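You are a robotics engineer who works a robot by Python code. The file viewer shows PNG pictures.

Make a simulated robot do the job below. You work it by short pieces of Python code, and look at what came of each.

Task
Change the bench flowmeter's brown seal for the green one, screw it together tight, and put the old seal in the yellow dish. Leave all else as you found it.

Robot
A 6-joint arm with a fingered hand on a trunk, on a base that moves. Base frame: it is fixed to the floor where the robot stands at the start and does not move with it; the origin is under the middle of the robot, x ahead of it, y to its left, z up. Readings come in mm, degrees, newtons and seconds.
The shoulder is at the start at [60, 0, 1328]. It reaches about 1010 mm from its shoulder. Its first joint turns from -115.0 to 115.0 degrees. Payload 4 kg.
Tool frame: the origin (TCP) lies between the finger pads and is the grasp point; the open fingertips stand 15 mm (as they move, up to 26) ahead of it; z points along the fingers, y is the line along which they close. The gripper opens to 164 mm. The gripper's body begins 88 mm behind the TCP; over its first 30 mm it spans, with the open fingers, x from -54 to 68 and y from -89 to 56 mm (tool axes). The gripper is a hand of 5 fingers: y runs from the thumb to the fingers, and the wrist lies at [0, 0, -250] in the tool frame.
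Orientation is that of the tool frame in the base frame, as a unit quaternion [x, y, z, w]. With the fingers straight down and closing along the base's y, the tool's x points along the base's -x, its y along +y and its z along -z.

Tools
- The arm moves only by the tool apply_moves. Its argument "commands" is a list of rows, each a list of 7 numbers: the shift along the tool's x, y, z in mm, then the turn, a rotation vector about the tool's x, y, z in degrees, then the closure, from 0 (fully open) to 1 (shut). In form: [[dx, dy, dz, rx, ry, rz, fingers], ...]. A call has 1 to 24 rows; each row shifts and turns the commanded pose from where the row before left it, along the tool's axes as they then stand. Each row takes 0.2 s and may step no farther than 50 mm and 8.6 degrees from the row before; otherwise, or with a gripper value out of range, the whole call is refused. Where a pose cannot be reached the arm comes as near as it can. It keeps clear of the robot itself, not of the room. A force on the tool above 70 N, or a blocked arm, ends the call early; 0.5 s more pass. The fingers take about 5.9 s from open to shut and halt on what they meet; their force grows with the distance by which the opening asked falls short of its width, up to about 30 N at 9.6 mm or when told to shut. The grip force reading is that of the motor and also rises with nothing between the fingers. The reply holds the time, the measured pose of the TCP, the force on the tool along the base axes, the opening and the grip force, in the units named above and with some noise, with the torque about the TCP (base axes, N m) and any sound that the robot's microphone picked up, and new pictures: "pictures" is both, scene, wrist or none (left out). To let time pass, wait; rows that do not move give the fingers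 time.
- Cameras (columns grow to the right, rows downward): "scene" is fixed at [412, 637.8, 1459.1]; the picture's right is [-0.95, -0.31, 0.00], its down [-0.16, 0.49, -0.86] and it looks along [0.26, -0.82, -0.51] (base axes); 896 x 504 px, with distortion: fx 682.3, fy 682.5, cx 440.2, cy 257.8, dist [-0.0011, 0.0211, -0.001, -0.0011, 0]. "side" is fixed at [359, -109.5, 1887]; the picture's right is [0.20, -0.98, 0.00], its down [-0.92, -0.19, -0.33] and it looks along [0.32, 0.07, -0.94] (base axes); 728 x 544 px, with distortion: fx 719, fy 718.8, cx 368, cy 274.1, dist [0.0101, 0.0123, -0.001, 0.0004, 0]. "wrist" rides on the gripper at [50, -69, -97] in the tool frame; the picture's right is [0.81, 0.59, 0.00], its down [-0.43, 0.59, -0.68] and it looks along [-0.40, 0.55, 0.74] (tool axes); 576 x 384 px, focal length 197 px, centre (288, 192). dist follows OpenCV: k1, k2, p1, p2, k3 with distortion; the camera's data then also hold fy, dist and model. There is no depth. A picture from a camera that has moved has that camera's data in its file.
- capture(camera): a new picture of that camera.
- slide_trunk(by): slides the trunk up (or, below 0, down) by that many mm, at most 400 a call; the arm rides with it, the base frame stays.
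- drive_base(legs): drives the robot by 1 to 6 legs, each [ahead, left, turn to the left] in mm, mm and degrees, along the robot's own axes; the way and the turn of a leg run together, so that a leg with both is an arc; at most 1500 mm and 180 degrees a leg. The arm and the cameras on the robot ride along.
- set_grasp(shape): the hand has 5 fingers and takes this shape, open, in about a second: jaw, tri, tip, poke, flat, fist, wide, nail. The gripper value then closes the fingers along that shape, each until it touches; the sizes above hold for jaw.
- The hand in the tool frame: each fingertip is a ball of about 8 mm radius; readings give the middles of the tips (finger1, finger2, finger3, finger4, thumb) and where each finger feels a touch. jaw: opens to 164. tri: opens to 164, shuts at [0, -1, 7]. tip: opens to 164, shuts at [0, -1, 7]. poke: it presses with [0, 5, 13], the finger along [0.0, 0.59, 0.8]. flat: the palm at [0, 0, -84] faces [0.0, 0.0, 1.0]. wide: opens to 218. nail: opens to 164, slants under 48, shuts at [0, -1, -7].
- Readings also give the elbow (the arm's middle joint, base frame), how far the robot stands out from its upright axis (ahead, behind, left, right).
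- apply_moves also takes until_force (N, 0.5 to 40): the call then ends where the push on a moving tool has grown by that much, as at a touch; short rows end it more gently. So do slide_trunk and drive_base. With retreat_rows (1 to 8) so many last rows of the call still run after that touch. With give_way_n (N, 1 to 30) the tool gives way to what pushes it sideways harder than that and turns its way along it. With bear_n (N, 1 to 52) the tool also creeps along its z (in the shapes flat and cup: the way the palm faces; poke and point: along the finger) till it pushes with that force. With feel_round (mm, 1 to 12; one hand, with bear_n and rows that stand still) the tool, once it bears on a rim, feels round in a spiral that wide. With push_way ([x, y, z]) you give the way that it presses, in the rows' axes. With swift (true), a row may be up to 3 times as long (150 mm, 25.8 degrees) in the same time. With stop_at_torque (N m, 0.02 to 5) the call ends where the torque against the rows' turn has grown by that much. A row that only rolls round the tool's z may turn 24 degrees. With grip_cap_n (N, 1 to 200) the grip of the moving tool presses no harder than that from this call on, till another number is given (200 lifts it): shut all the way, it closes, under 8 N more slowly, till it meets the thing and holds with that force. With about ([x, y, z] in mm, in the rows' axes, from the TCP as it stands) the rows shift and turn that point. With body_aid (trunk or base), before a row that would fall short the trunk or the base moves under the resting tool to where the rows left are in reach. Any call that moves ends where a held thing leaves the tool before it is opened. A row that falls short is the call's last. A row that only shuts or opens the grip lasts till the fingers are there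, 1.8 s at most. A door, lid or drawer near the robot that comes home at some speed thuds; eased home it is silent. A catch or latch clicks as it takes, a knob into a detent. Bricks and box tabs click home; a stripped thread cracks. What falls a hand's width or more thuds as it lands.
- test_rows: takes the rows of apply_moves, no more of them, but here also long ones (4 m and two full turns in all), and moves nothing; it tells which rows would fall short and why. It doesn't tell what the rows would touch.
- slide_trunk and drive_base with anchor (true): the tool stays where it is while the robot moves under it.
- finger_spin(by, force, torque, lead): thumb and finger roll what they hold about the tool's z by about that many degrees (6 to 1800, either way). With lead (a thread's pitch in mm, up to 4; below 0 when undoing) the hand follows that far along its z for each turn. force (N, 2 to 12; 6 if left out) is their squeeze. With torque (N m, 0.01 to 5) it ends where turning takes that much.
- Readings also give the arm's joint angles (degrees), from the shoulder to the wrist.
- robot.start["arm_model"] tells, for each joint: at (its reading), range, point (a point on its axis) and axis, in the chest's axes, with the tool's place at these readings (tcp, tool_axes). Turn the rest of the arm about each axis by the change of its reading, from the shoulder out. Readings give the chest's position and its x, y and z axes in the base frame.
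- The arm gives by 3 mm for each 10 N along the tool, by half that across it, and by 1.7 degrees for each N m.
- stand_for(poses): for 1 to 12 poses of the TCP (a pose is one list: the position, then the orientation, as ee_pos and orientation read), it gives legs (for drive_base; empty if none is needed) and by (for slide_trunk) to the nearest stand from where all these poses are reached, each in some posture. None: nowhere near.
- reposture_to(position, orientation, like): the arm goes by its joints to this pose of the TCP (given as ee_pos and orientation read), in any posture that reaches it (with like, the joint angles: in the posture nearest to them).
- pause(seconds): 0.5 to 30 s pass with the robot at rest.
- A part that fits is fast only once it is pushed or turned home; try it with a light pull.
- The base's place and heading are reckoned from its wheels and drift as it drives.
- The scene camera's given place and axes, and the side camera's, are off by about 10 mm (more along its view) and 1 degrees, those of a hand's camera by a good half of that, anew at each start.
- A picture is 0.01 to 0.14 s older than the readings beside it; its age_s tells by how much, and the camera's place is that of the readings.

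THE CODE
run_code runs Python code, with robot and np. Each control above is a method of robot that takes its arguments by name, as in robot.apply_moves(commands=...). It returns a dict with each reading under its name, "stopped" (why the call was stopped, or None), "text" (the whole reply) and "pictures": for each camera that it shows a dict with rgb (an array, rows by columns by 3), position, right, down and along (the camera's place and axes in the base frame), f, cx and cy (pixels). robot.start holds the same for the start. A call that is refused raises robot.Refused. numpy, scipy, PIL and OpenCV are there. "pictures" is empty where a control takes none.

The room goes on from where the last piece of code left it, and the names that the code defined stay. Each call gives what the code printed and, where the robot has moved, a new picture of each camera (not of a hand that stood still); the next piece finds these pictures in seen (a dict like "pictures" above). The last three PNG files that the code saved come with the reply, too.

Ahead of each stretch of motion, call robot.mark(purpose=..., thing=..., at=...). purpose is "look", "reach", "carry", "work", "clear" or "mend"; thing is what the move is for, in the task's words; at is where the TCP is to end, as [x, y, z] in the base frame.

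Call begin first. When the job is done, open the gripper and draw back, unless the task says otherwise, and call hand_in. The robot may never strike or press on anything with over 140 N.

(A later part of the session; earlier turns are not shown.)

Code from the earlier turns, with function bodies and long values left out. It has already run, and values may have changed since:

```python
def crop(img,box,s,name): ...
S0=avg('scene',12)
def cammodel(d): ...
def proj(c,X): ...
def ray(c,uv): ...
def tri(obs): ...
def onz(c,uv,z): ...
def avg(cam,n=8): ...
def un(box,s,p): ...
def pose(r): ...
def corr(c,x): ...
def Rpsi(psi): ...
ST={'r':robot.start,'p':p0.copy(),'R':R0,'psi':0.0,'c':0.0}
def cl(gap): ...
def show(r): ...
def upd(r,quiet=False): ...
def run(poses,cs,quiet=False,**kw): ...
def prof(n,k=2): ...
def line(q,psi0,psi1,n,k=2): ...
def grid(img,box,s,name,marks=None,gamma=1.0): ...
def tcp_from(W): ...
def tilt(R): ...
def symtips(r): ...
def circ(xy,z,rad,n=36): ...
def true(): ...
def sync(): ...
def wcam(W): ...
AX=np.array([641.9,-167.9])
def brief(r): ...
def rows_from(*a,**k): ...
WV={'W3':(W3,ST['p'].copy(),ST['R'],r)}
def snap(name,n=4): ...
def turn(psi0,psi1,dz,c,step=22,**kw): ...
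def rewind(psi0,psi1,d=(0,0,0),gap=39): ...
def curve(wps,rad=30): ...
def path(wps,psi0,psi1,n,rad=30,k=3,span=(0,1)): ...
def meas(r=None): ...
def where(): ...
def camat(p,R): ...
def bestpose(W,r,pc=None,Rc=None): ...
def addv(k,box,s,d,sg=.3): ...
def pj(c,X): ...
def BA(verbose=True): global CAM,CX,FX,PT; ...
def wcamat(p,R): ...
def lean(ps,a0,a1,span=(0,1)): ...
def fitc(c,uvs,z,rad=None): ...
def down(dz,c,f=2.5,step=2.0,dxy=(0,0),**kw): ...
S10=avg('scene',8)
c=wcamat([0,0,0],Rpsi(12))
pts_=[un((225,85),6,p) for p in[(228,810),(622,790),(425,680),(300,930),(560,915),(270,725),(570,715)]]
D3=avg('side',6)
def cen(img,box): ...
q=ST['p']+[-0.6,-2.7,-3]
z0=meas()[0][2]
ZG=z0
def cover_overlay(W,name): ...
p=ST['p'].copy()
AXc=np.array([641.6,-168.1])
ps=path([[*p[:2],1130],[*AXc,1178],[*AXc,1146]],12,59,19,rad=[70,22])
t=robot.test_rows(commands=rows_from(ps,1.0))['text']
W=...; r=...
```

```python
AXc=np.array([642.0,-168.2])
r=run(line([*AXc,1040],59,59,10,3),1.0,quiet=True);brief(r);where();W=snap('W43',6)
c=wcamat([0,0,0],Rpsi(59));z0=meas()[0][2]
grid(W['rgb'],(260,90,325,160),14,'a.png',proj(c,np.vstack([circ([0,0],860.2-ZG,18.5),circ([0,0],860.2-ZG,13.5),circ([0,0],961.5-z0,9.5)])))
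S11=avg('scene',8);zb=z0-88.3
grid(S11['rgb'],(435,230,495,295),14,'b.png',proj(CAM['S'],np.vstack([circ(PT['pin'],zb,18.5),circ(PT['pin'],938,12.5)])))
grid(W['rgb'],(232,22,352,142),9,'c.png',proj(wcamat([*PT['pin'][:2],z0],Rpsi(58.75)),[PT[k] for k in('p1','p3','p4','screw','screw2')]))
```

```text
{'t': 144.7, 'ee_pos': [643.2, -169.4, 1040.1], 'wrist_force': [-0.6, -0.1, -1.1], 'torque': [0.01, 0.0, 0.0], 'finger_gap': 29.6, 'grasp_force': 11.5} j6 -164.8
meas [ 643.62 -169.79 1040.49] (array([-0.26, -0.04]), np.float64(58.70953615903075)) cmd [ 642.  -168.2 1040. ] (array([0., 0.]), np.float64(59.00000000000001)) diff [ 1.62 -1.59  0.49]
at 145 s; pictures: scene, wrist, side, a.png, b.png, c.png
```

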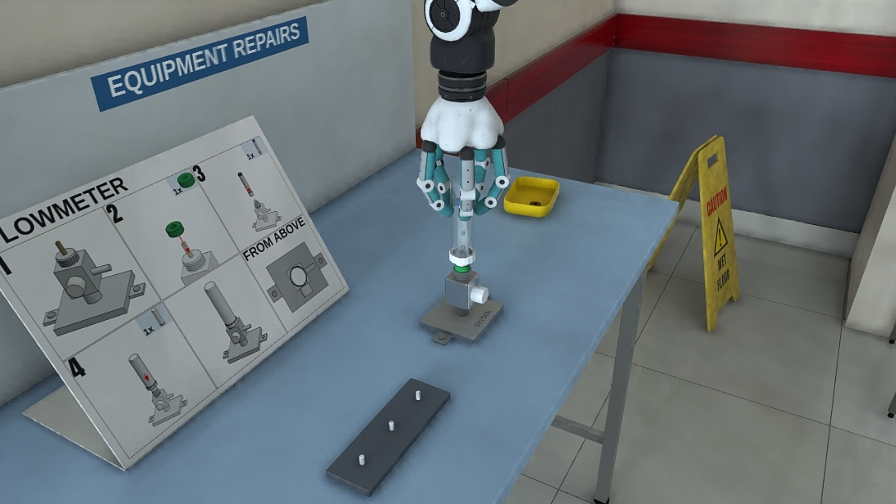

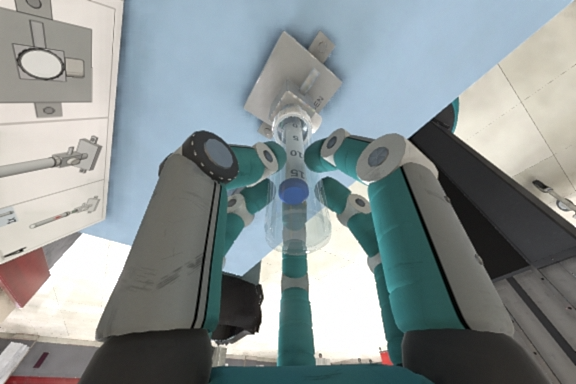

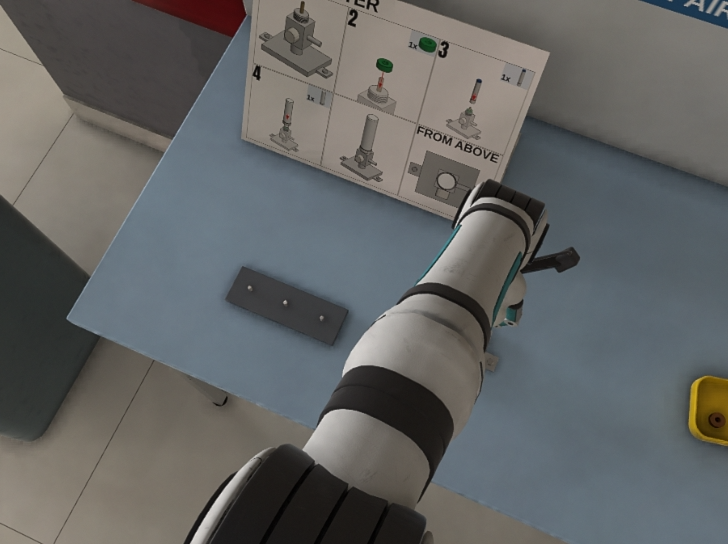

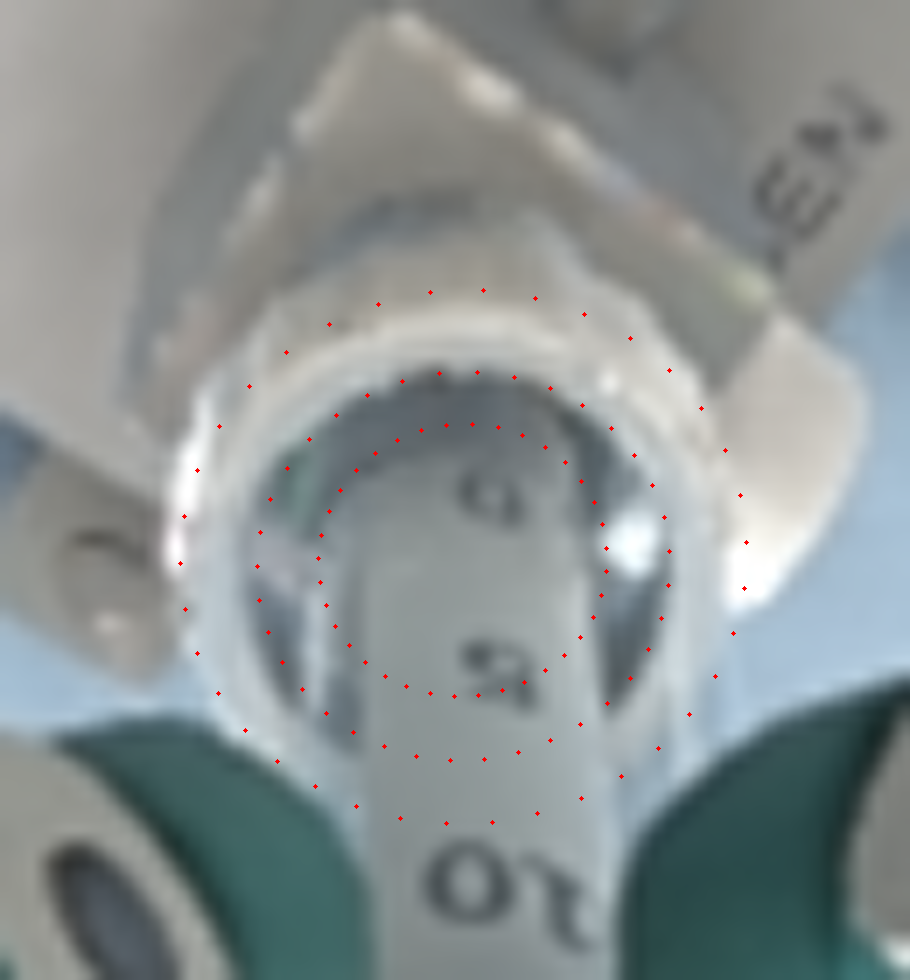

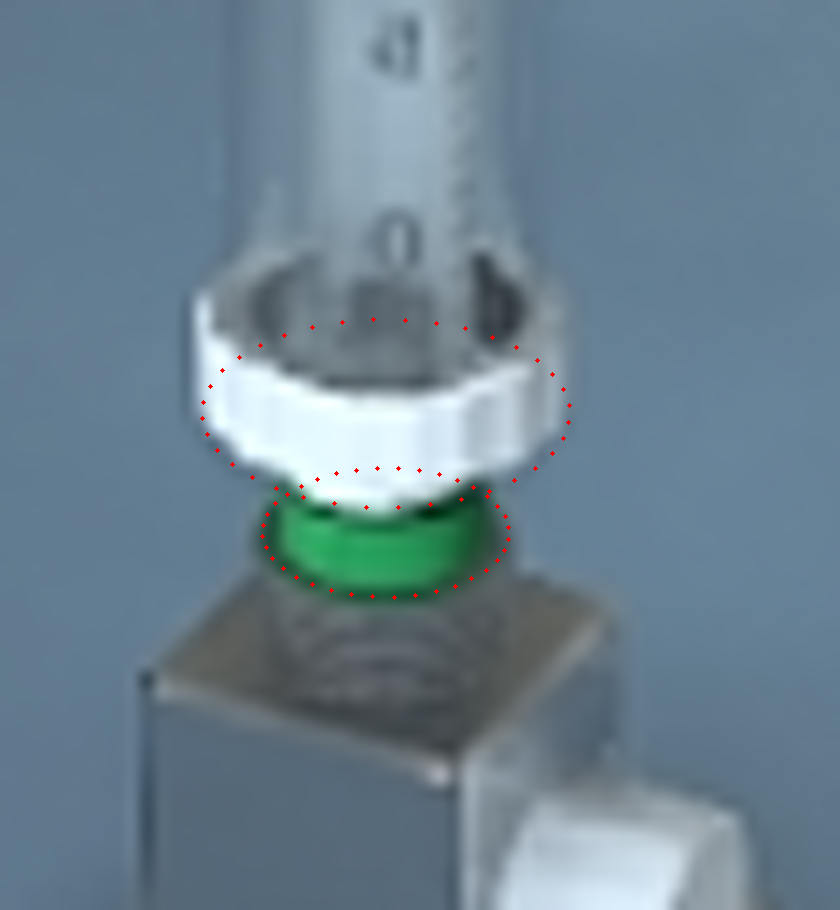

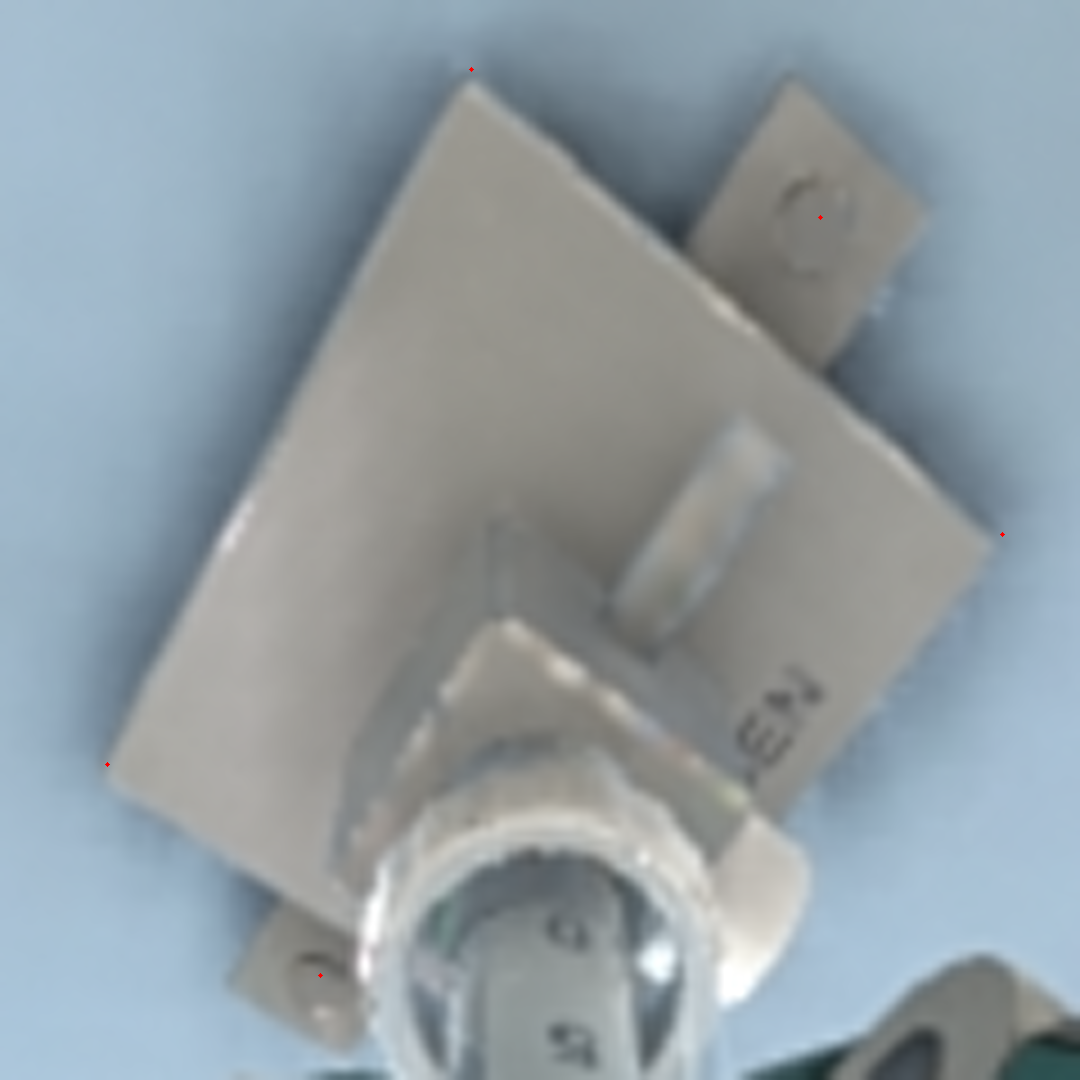

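```python
r=down(26,1.0,3.0,2.0,dxy=(-0.5,0.8));W=snap('W44',6);cover_overlay(W,'a.png')
S12=avg('scene',8);grid(S12['rgb'],(440,245,485,295),20,'b.png')
```

```text
{'t': 147.8, 'stopped': "stopped in row 13: the force on the tool changed by as much as was asked; the commanded pose now lies on the row's line, as far along as the tool got", 'ee_pos': [642.4, -167.2, 1018.6], 'wrist_force': [-0.1, 0.6, 0.5], 'torque': [-0.02, -0.01, 0.0], 'finger_gap': 30.0, 'grasp_force': 12.0} j6 -164.6
  >> stopped in row 13: the force on the tool changed by as much as was asked; the commanded pose now lies on the row's line, as far along as the tool got
meas [ 642.7  -167.06 1019.17] (array([-0.27, -0.01]), np.float64(58.716829239018956)) cmd [ 641.5  -167.4  1019.17] (array([0., 0.]), np.float64(59.00000000000001)) diff [1.2  0.34 0.  ]
at 148 s; pictures: scene, wrist, side, a.png, b.png
```

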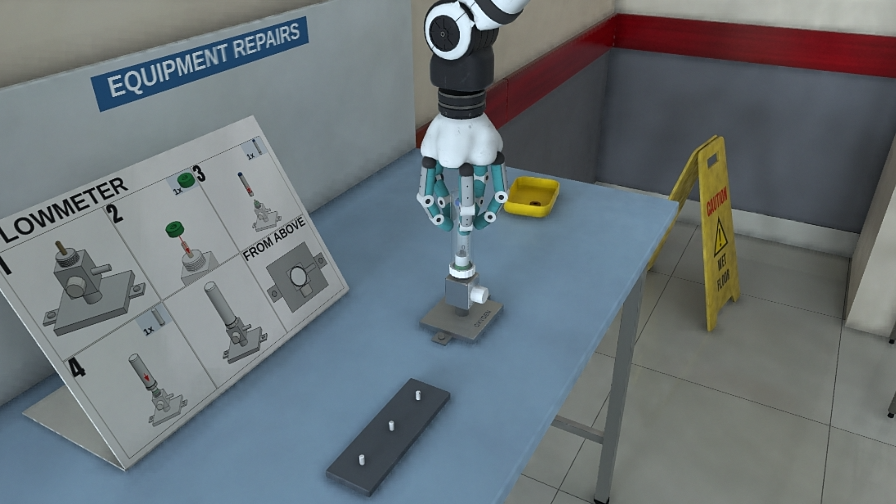

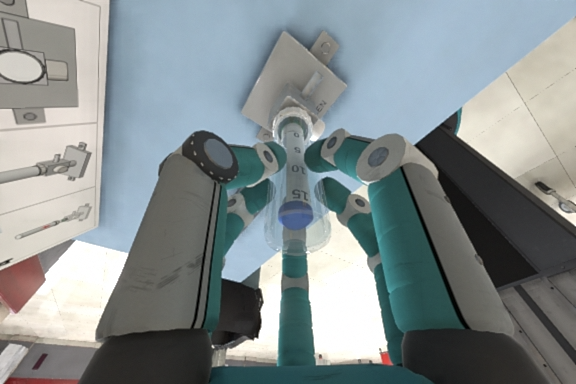

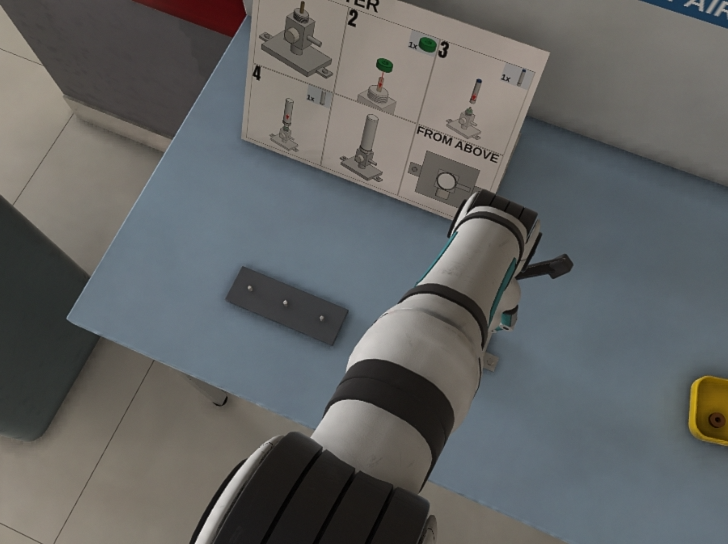

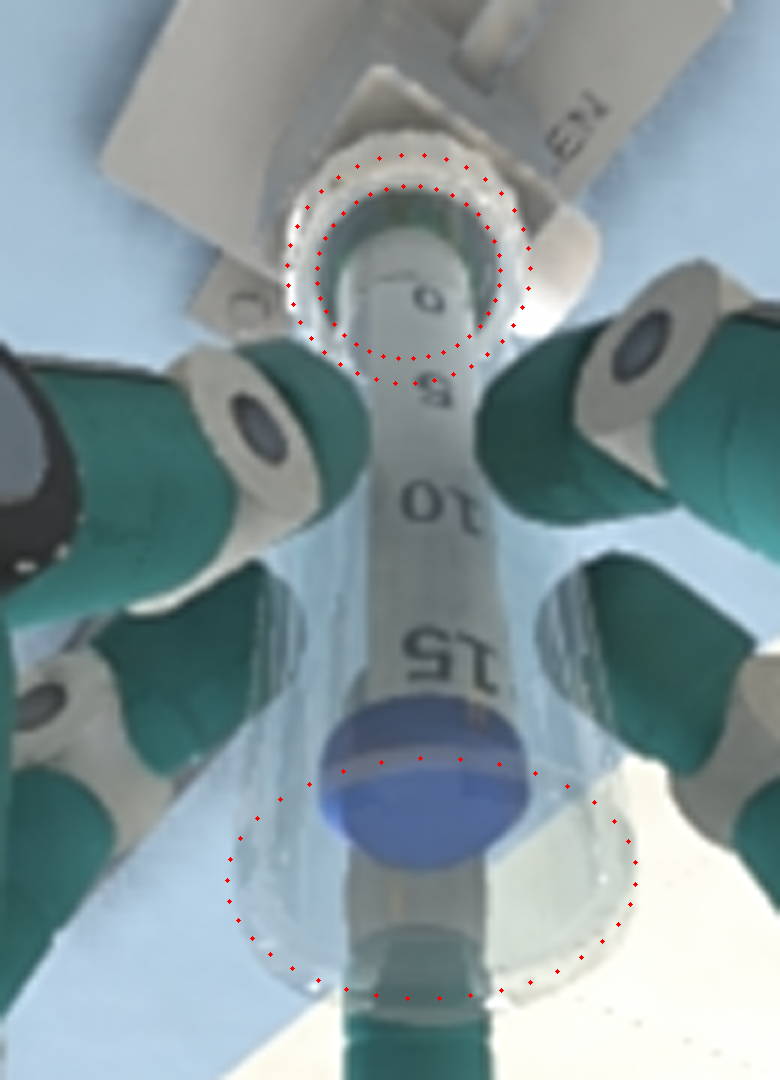

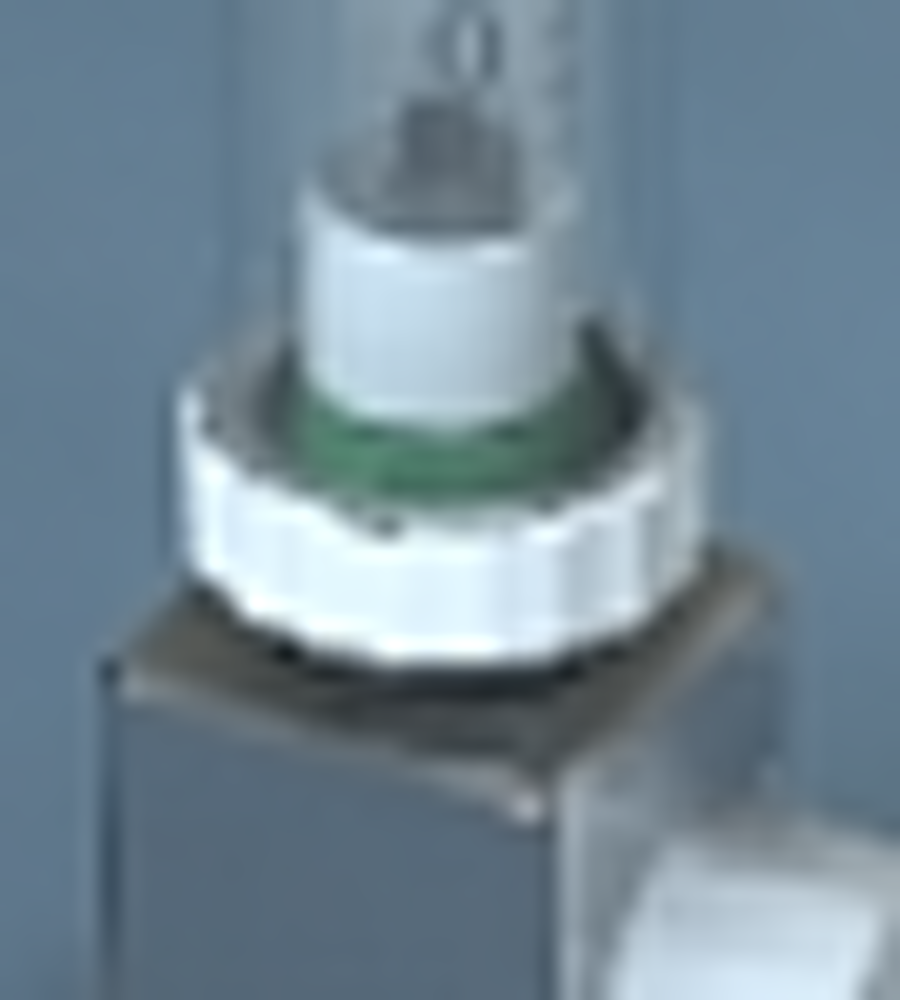

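```python
def screw(psi0,psi1,push,step=22):
    ps=[];q=ST['p'].copy();nseg=max(1,int(round(abs(psi1-psi0)/110)));e=np.linspace(psi0,psi1,nseg+1)
    for i in range(nseg):
        a,b=e[i],e[i+1];q=q-[0,0,2*(a-b)/360+(push if i==0 else 0)]
        n=int(np.ceil((a-b-8)/step));ps+=[(q,Rpsi(x)) for x in np.linspace(a-8,b,n+1)]
    return ps
robot.mark(purpose='work',thing="flowmeter's clear cover",at=[*AX,1016])
r=run(screw(59,-51,0.7,15),1.0,quiet=True,stop_at_torque=0.25);brief(r);where();snap('W45');tot=110
if not r['stopped'] and np.linalg.norm(r['wrist_force'])<7:
    r=run(screw(-51,-271,0),1.0,quiet=True,stop_at_torque=0.25);brief(r);where();tot=330
W=snap('W46',6);cover_overlay(W,'a.png')
S13=avg('scene',8);grid(S13['rgb'],(440,245,485,295),20,'b.png')
```

```text
{'t': 149.8, 'ee_pos': [642.4, -168.1, 1018.7], 'wrist_force': [2.8, -1.0, 1.8], 'torque': [-0.03, -0.07, 0.06], 'finger_gap': 30.0, 'grasp_force': 11.9} j6 -55.1
meas [ 641.95 -168.22 1018.69] (array([0.05, 0.29]), np.float64(-51.43585016027972)) cmd [ 641.5  -167.4  1017.86] (array([0., 0.]), np.float64(-51.0)) diff [ 0.45 -0.82  0.83]
{'t': 152.5, 'ee_pos': [640.8, -166.3, 1016.8], 'wrist_force': [0.7, -0.7, 1.7], 'torque': [-0.02, -0.01, 0.08], 'finger_gap': 30.1, 'grasp_force': 12.0} j6 165.3
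meas [ 642.1  -166.85 1016.68] (array([-0.06,  0.05]), np.float64(88.7112909269721)) cmd [ 641.5  -167.4  1016.64] (array([0., 0.]), np.float64(89.00000000000001)) diff [0.6  0.55 0.04]
at 153 s; pictures: scene, wrist, side, a.png, b.png
```

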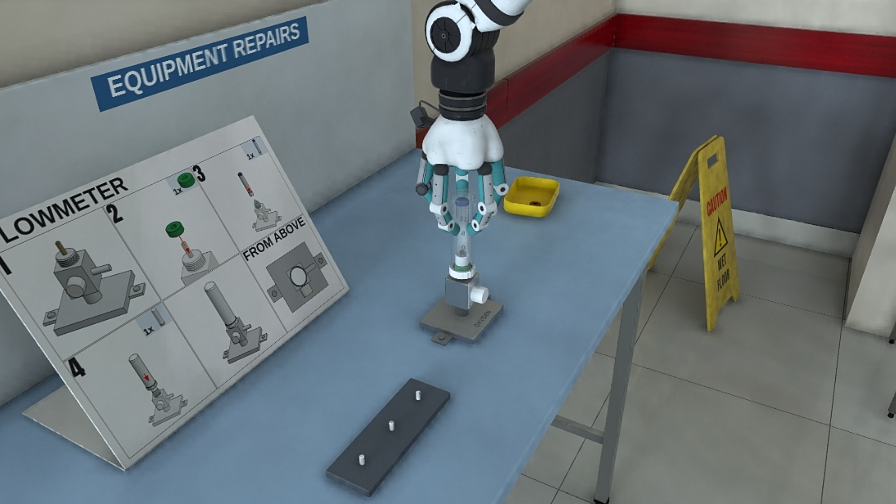

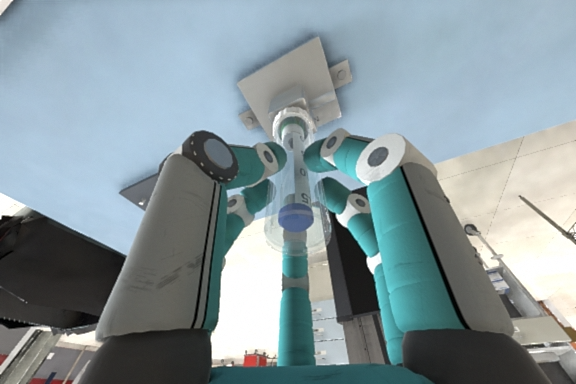

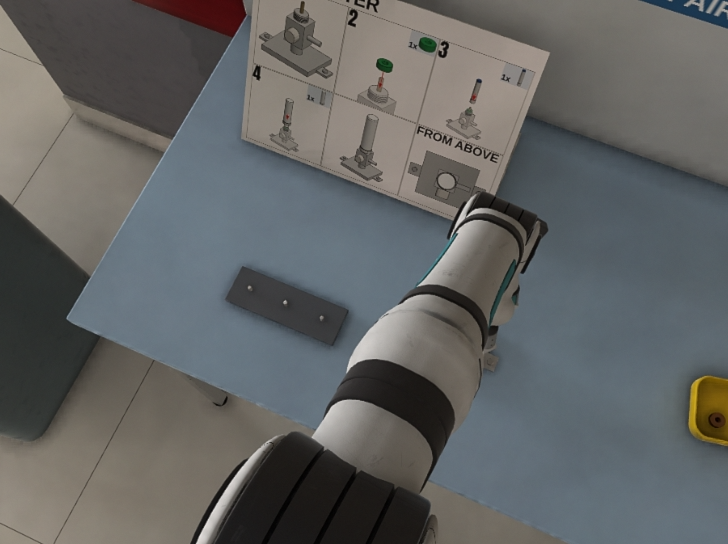

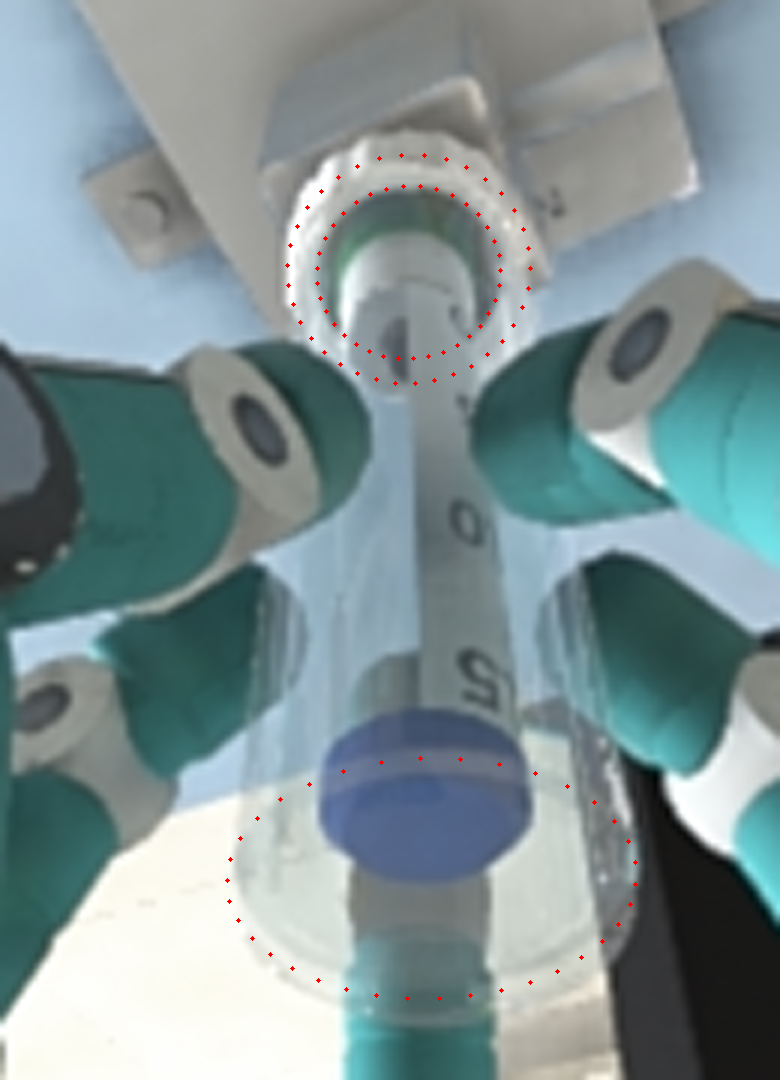

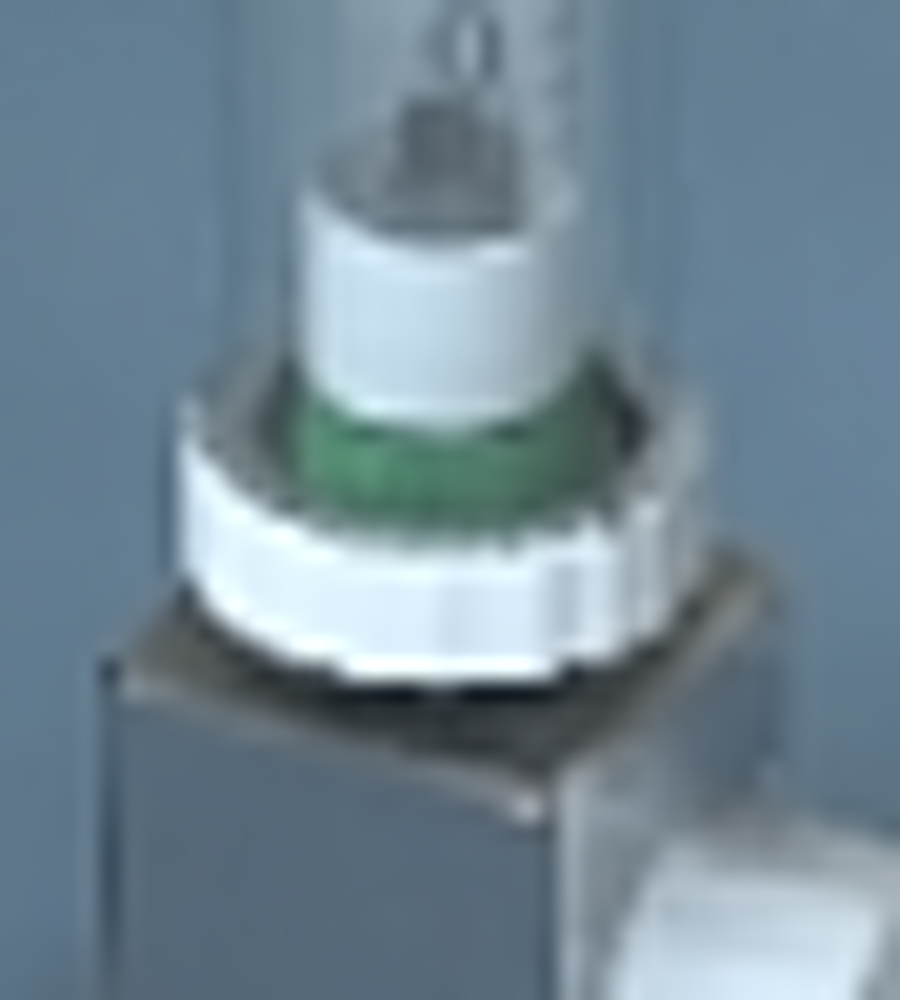

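```python
def rewind(psi0,psi1,d=(0,0,0),gap=39,**kw):
    q=ST['p'].copy();ps=[(q,Rpsi(psi0))];sg=np.sign(psi1-psi0)
    q=q+d;ps+=[(q,Rpsi(psi0+8*sg))]
    n=int(np.ceil((abs(psi1-psi0)-8)/23.5))
    ps+=[(q,Rpsi(a)) for a in np.linspace(psi0+8*sg,psi1,n+1)[1:]]
    cs=[cl(gap)]*len(ps);ps+=[ps[-1]]*2;cs+=[1.0]*2
    return run(ps,cs,quiet=True,**kw)
robot.mark(purpose='work',thing="flowmeter's clear cover",at=[*AX,1013])
for i in range(2):
    r=rewind(-271,59,d=(0.15,-0.1,0),grip_cap_n=20);brief(r)
    if r['stopped']: break
    r=run(screw(59,-271,0),1.0,quiet=True,stop_at_torque=0.25);brief(r);where()
    if r['stopped']: break
    tot+=330
print(tot)
S14=avg('scene',8);grid(np.hstack([S0['rgb'][250:292,443:483],S14['rgb'][250:292,443:483]]),(0,0,80,42),18,'b.png')
```

```text
{'t': 158.9, 'ee_pos': [642.8, -168.2, 1015.1], 'wrist_force': [-0.5, 0.7, -0.4], 'mean force': [-1.16, -0.35, -0.35], 'torque': [0.0, -0.01, 0.01], 'finger_gap': 30.9, 'grasp_force': 19.6} j6 -165.2
{'t': 163.0, 'ee_pos': [642.8, -167.4, 1014.0], 'wrist_force': [-0.4, -2.4, 0.3], 'torque': [0.0, 0.05, 0.04], 'finger_gap': 31.4, 'grasp_force': 20.0} j6 165.0
meas [ 642.82 -168.29 1014.28] (array([-0.23,  0.1 ]), np.float64(88.73878522455986)) cmd [ 641.65 -167.5  1014.81] (array([0., 0.]), np.float64(89.00000000000001)) diff [ 1.17 -0.79 -0.52]
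{'t': 168.4, 'ee_pos': [642.2, -166.1, 1015.1], 'wrist_force': [-0.2, 0.2, -0.2], 'mean force': [-0.21, -0.2, 0.16], 'torque': [-0.03, -0.01, -0.03], 'finger_gap': 27.9, 'grasp_force': 14.2} j6 -165.0
{'t': 172.9, 'ee_pos': [643.3, -167.0, 1012.2], 'wrist_force': [0.8, -0.5, 0.8], 'torque': [-0.02, 0.02, 0.03], 'finger_gap': 28.9, 'grasp_force': 20.2} j6 165.0
meas [ 642.95 -167.45 1012.88] (array([-0.32,  0.16]), np.float64(88.87466676367336)) cmd [ 641.8  -167.6  1012.97] (array([0., 0.]), np.float64(89.00000000000001)) diff [ 1.15  0.15 -0.1 ]
990
at 173 s; pictures: scene, wrist, side, b.png
```

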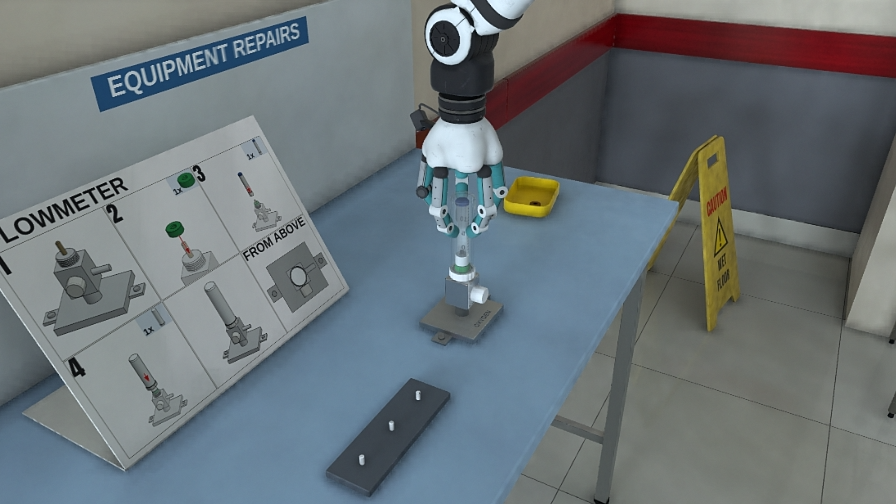

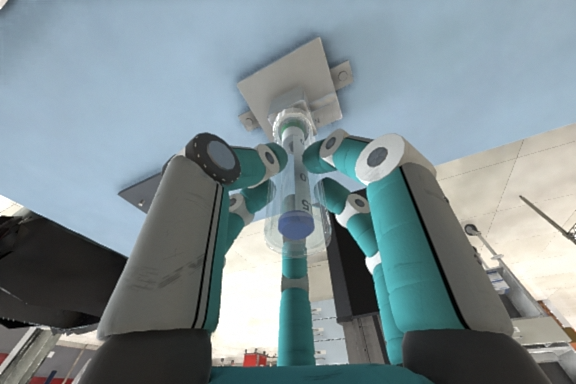

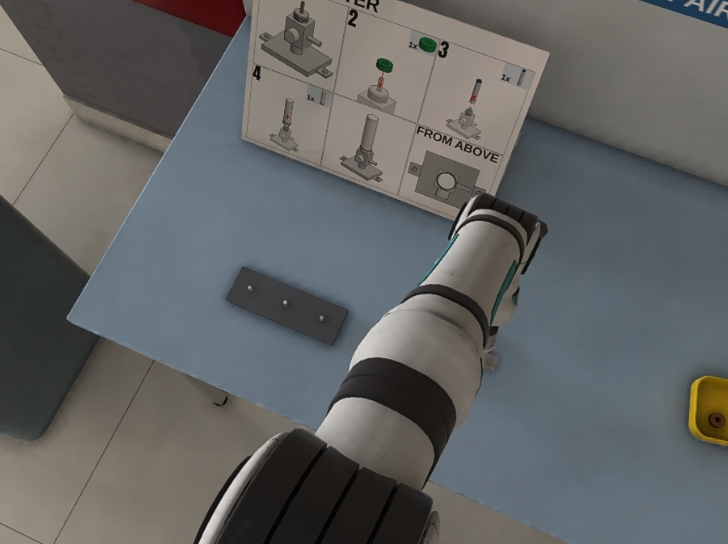

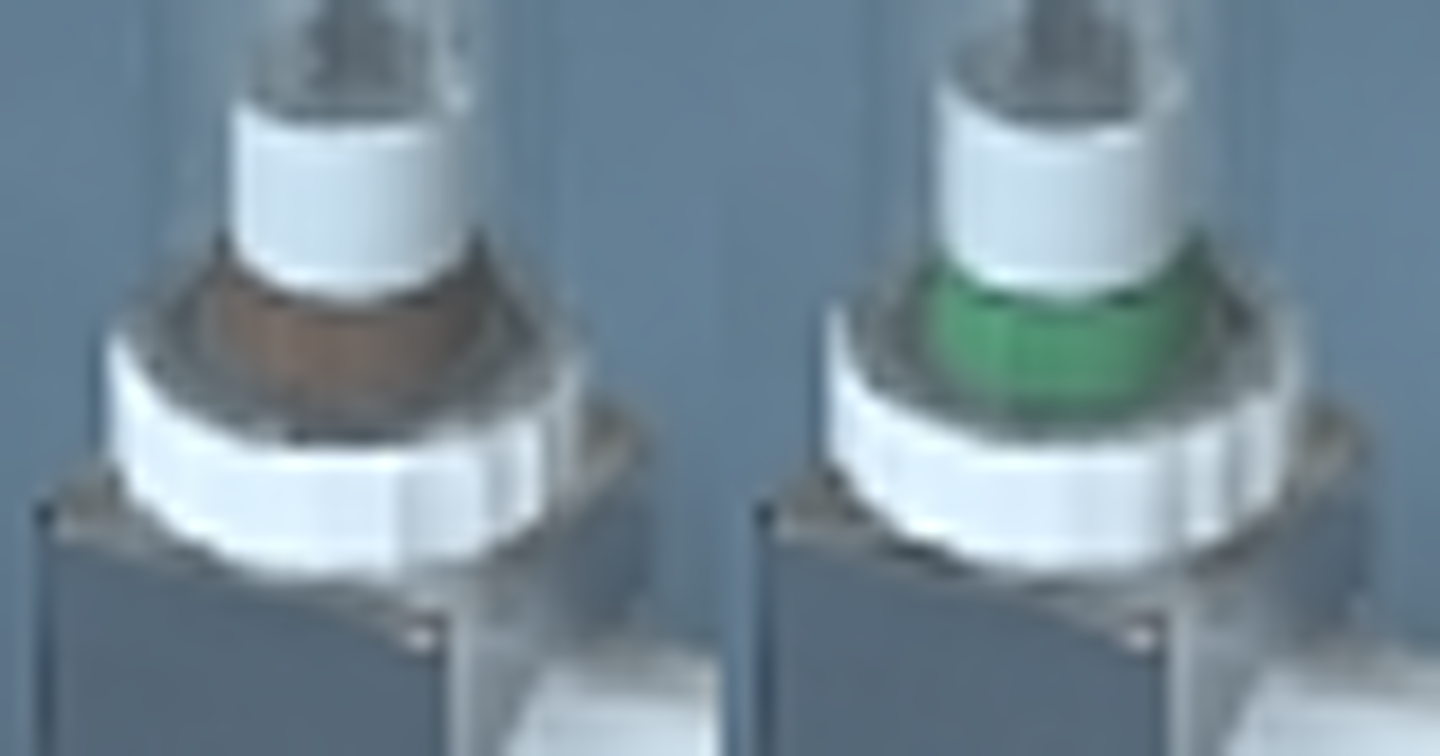

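```python
robot.mark(purpose='work',thing="flowmeter's clear cover",at=[*AX,1012])
r=rewind(-271,-61,grip_cap_n=30);brief(r)
q=ST['p']-[0,0,0.4]
r=run([(q,Rpsi(-61-a)) for a in np.cumsum([8,10,10,10,10]+[6]*19)],1.0,quiet=True,stop_at_torque=0.33);brief(r)
pm,Rm=meas();psi_m=tilt(Rm)[1];psi_m=psi_m-360*(psi_m>-50);print(pm,psi_m,'total',990+(-61-psi_m))
snap('W47',6)
S15=avg('scene',8);grid(np.hstack([S0['rgb'][250:292,443:483],S15['rgb'][250:292,443:483]]),(0,0,80,42),18,'b.png')
```

```text
{'t': 178.8, 'ee_pos': [641.2, -167.2, 1011.7], 'wrist_force': [-1.2, 0.7, 0.2], 'mean force': [-0.99, -0.02, -0.13], 'torque': [-0.03, -0.03, -0.01], 'finger_gap': 30.5, 'grasp_force': 29.7} j6 -44.6
{'t': 182.9, 'stopped': 'stopped in row 15: the torque grew by the amount asked; the commanded pose is now the measured one', 'ee_pos': [642.1, -167.5, 1010.9], 'wrist_force': [-1.0, -2.5, 0.5], 'torque': [0.03, -0.07, 0.35], 'finger_gap': 30.6, 'grasp_force': 30.0} j6 53.9
  >> stopped in row 15: the torque grew by the amount asked; the commanded pose is now the measured one
[ 642.08 -167.31 1010.98] -160.00273858163985 total 1089.0027385816397
at 183 s; pictures: scene, wrist, side, b.png
```

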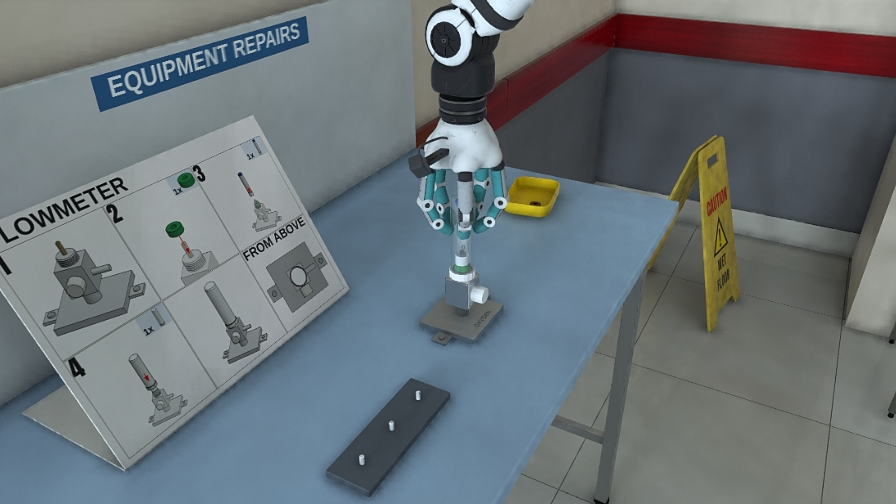

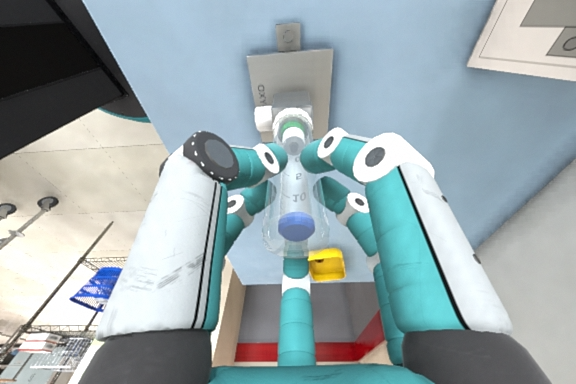

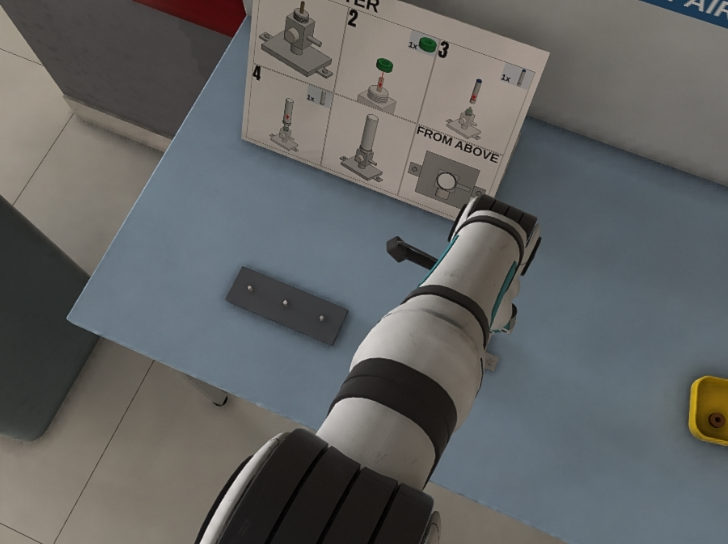

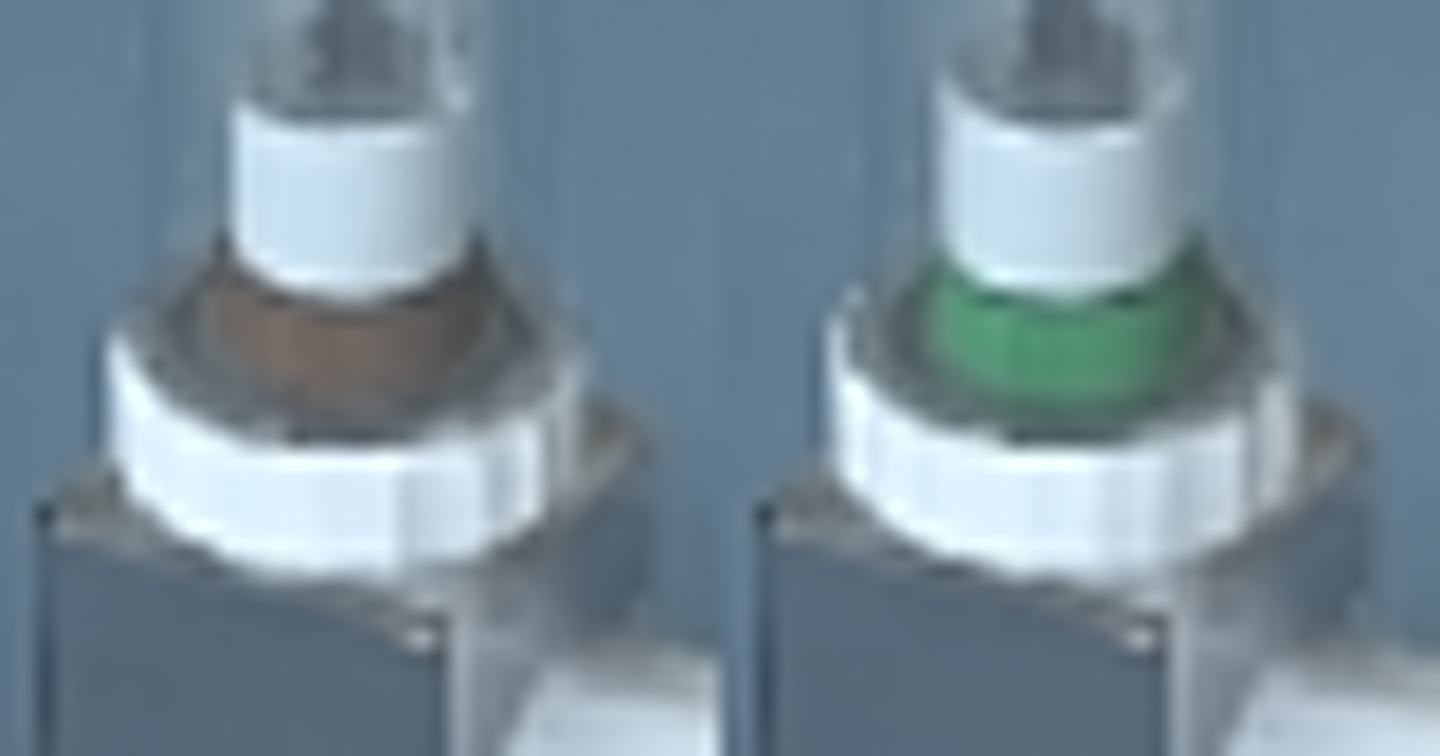

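```python
r=upd(robot.apply_moves(commands=[[0,0,0,0,0,1.5,1.0]]*6,stop_at_torque=0.15),True);brief(r)
pm,Rm=meas();print(pm,tilt(Rm));ST['p'],ST['R']=pm,Rm
snap('W48',6)
S16=avg('scene',8);grid(np.hstack([S15['rgb'][250:292,443:483],S16['rgb'][250:292,443:483]]),(0,0,80,42),18,'b.png')
grid(np.hstack([WV[k][0]['rgb'][95:175,255:335] for k in('W47','W48')]),(0,0,160,80),10,'a.png',gamma=2.5)
```

```text
{'t': 183.9, 'stopped': 'stopped in row 3: the torque grew by the amount asked; the commanded pose is now the measured one', 'ee_pos': [642.0, -167.6, 1010.8], 'wrist_force': [-0.3, -1.9, 0.2], 'torque': [0.04, -0.06, 0.47], 'finger_gap': 30.9, 'grasp_force': 29.6} j6 54.1
  >> stopped in row 3: the torque grew by the amount asked; the commanded pose is now the measured one
[ 642.55 -167.65 1011.29] (array([-0.08,  0.09]), np.float64(-160.3301004358262))
at 184 s; pictures: scene, wrist, side, b.png, a.png
```

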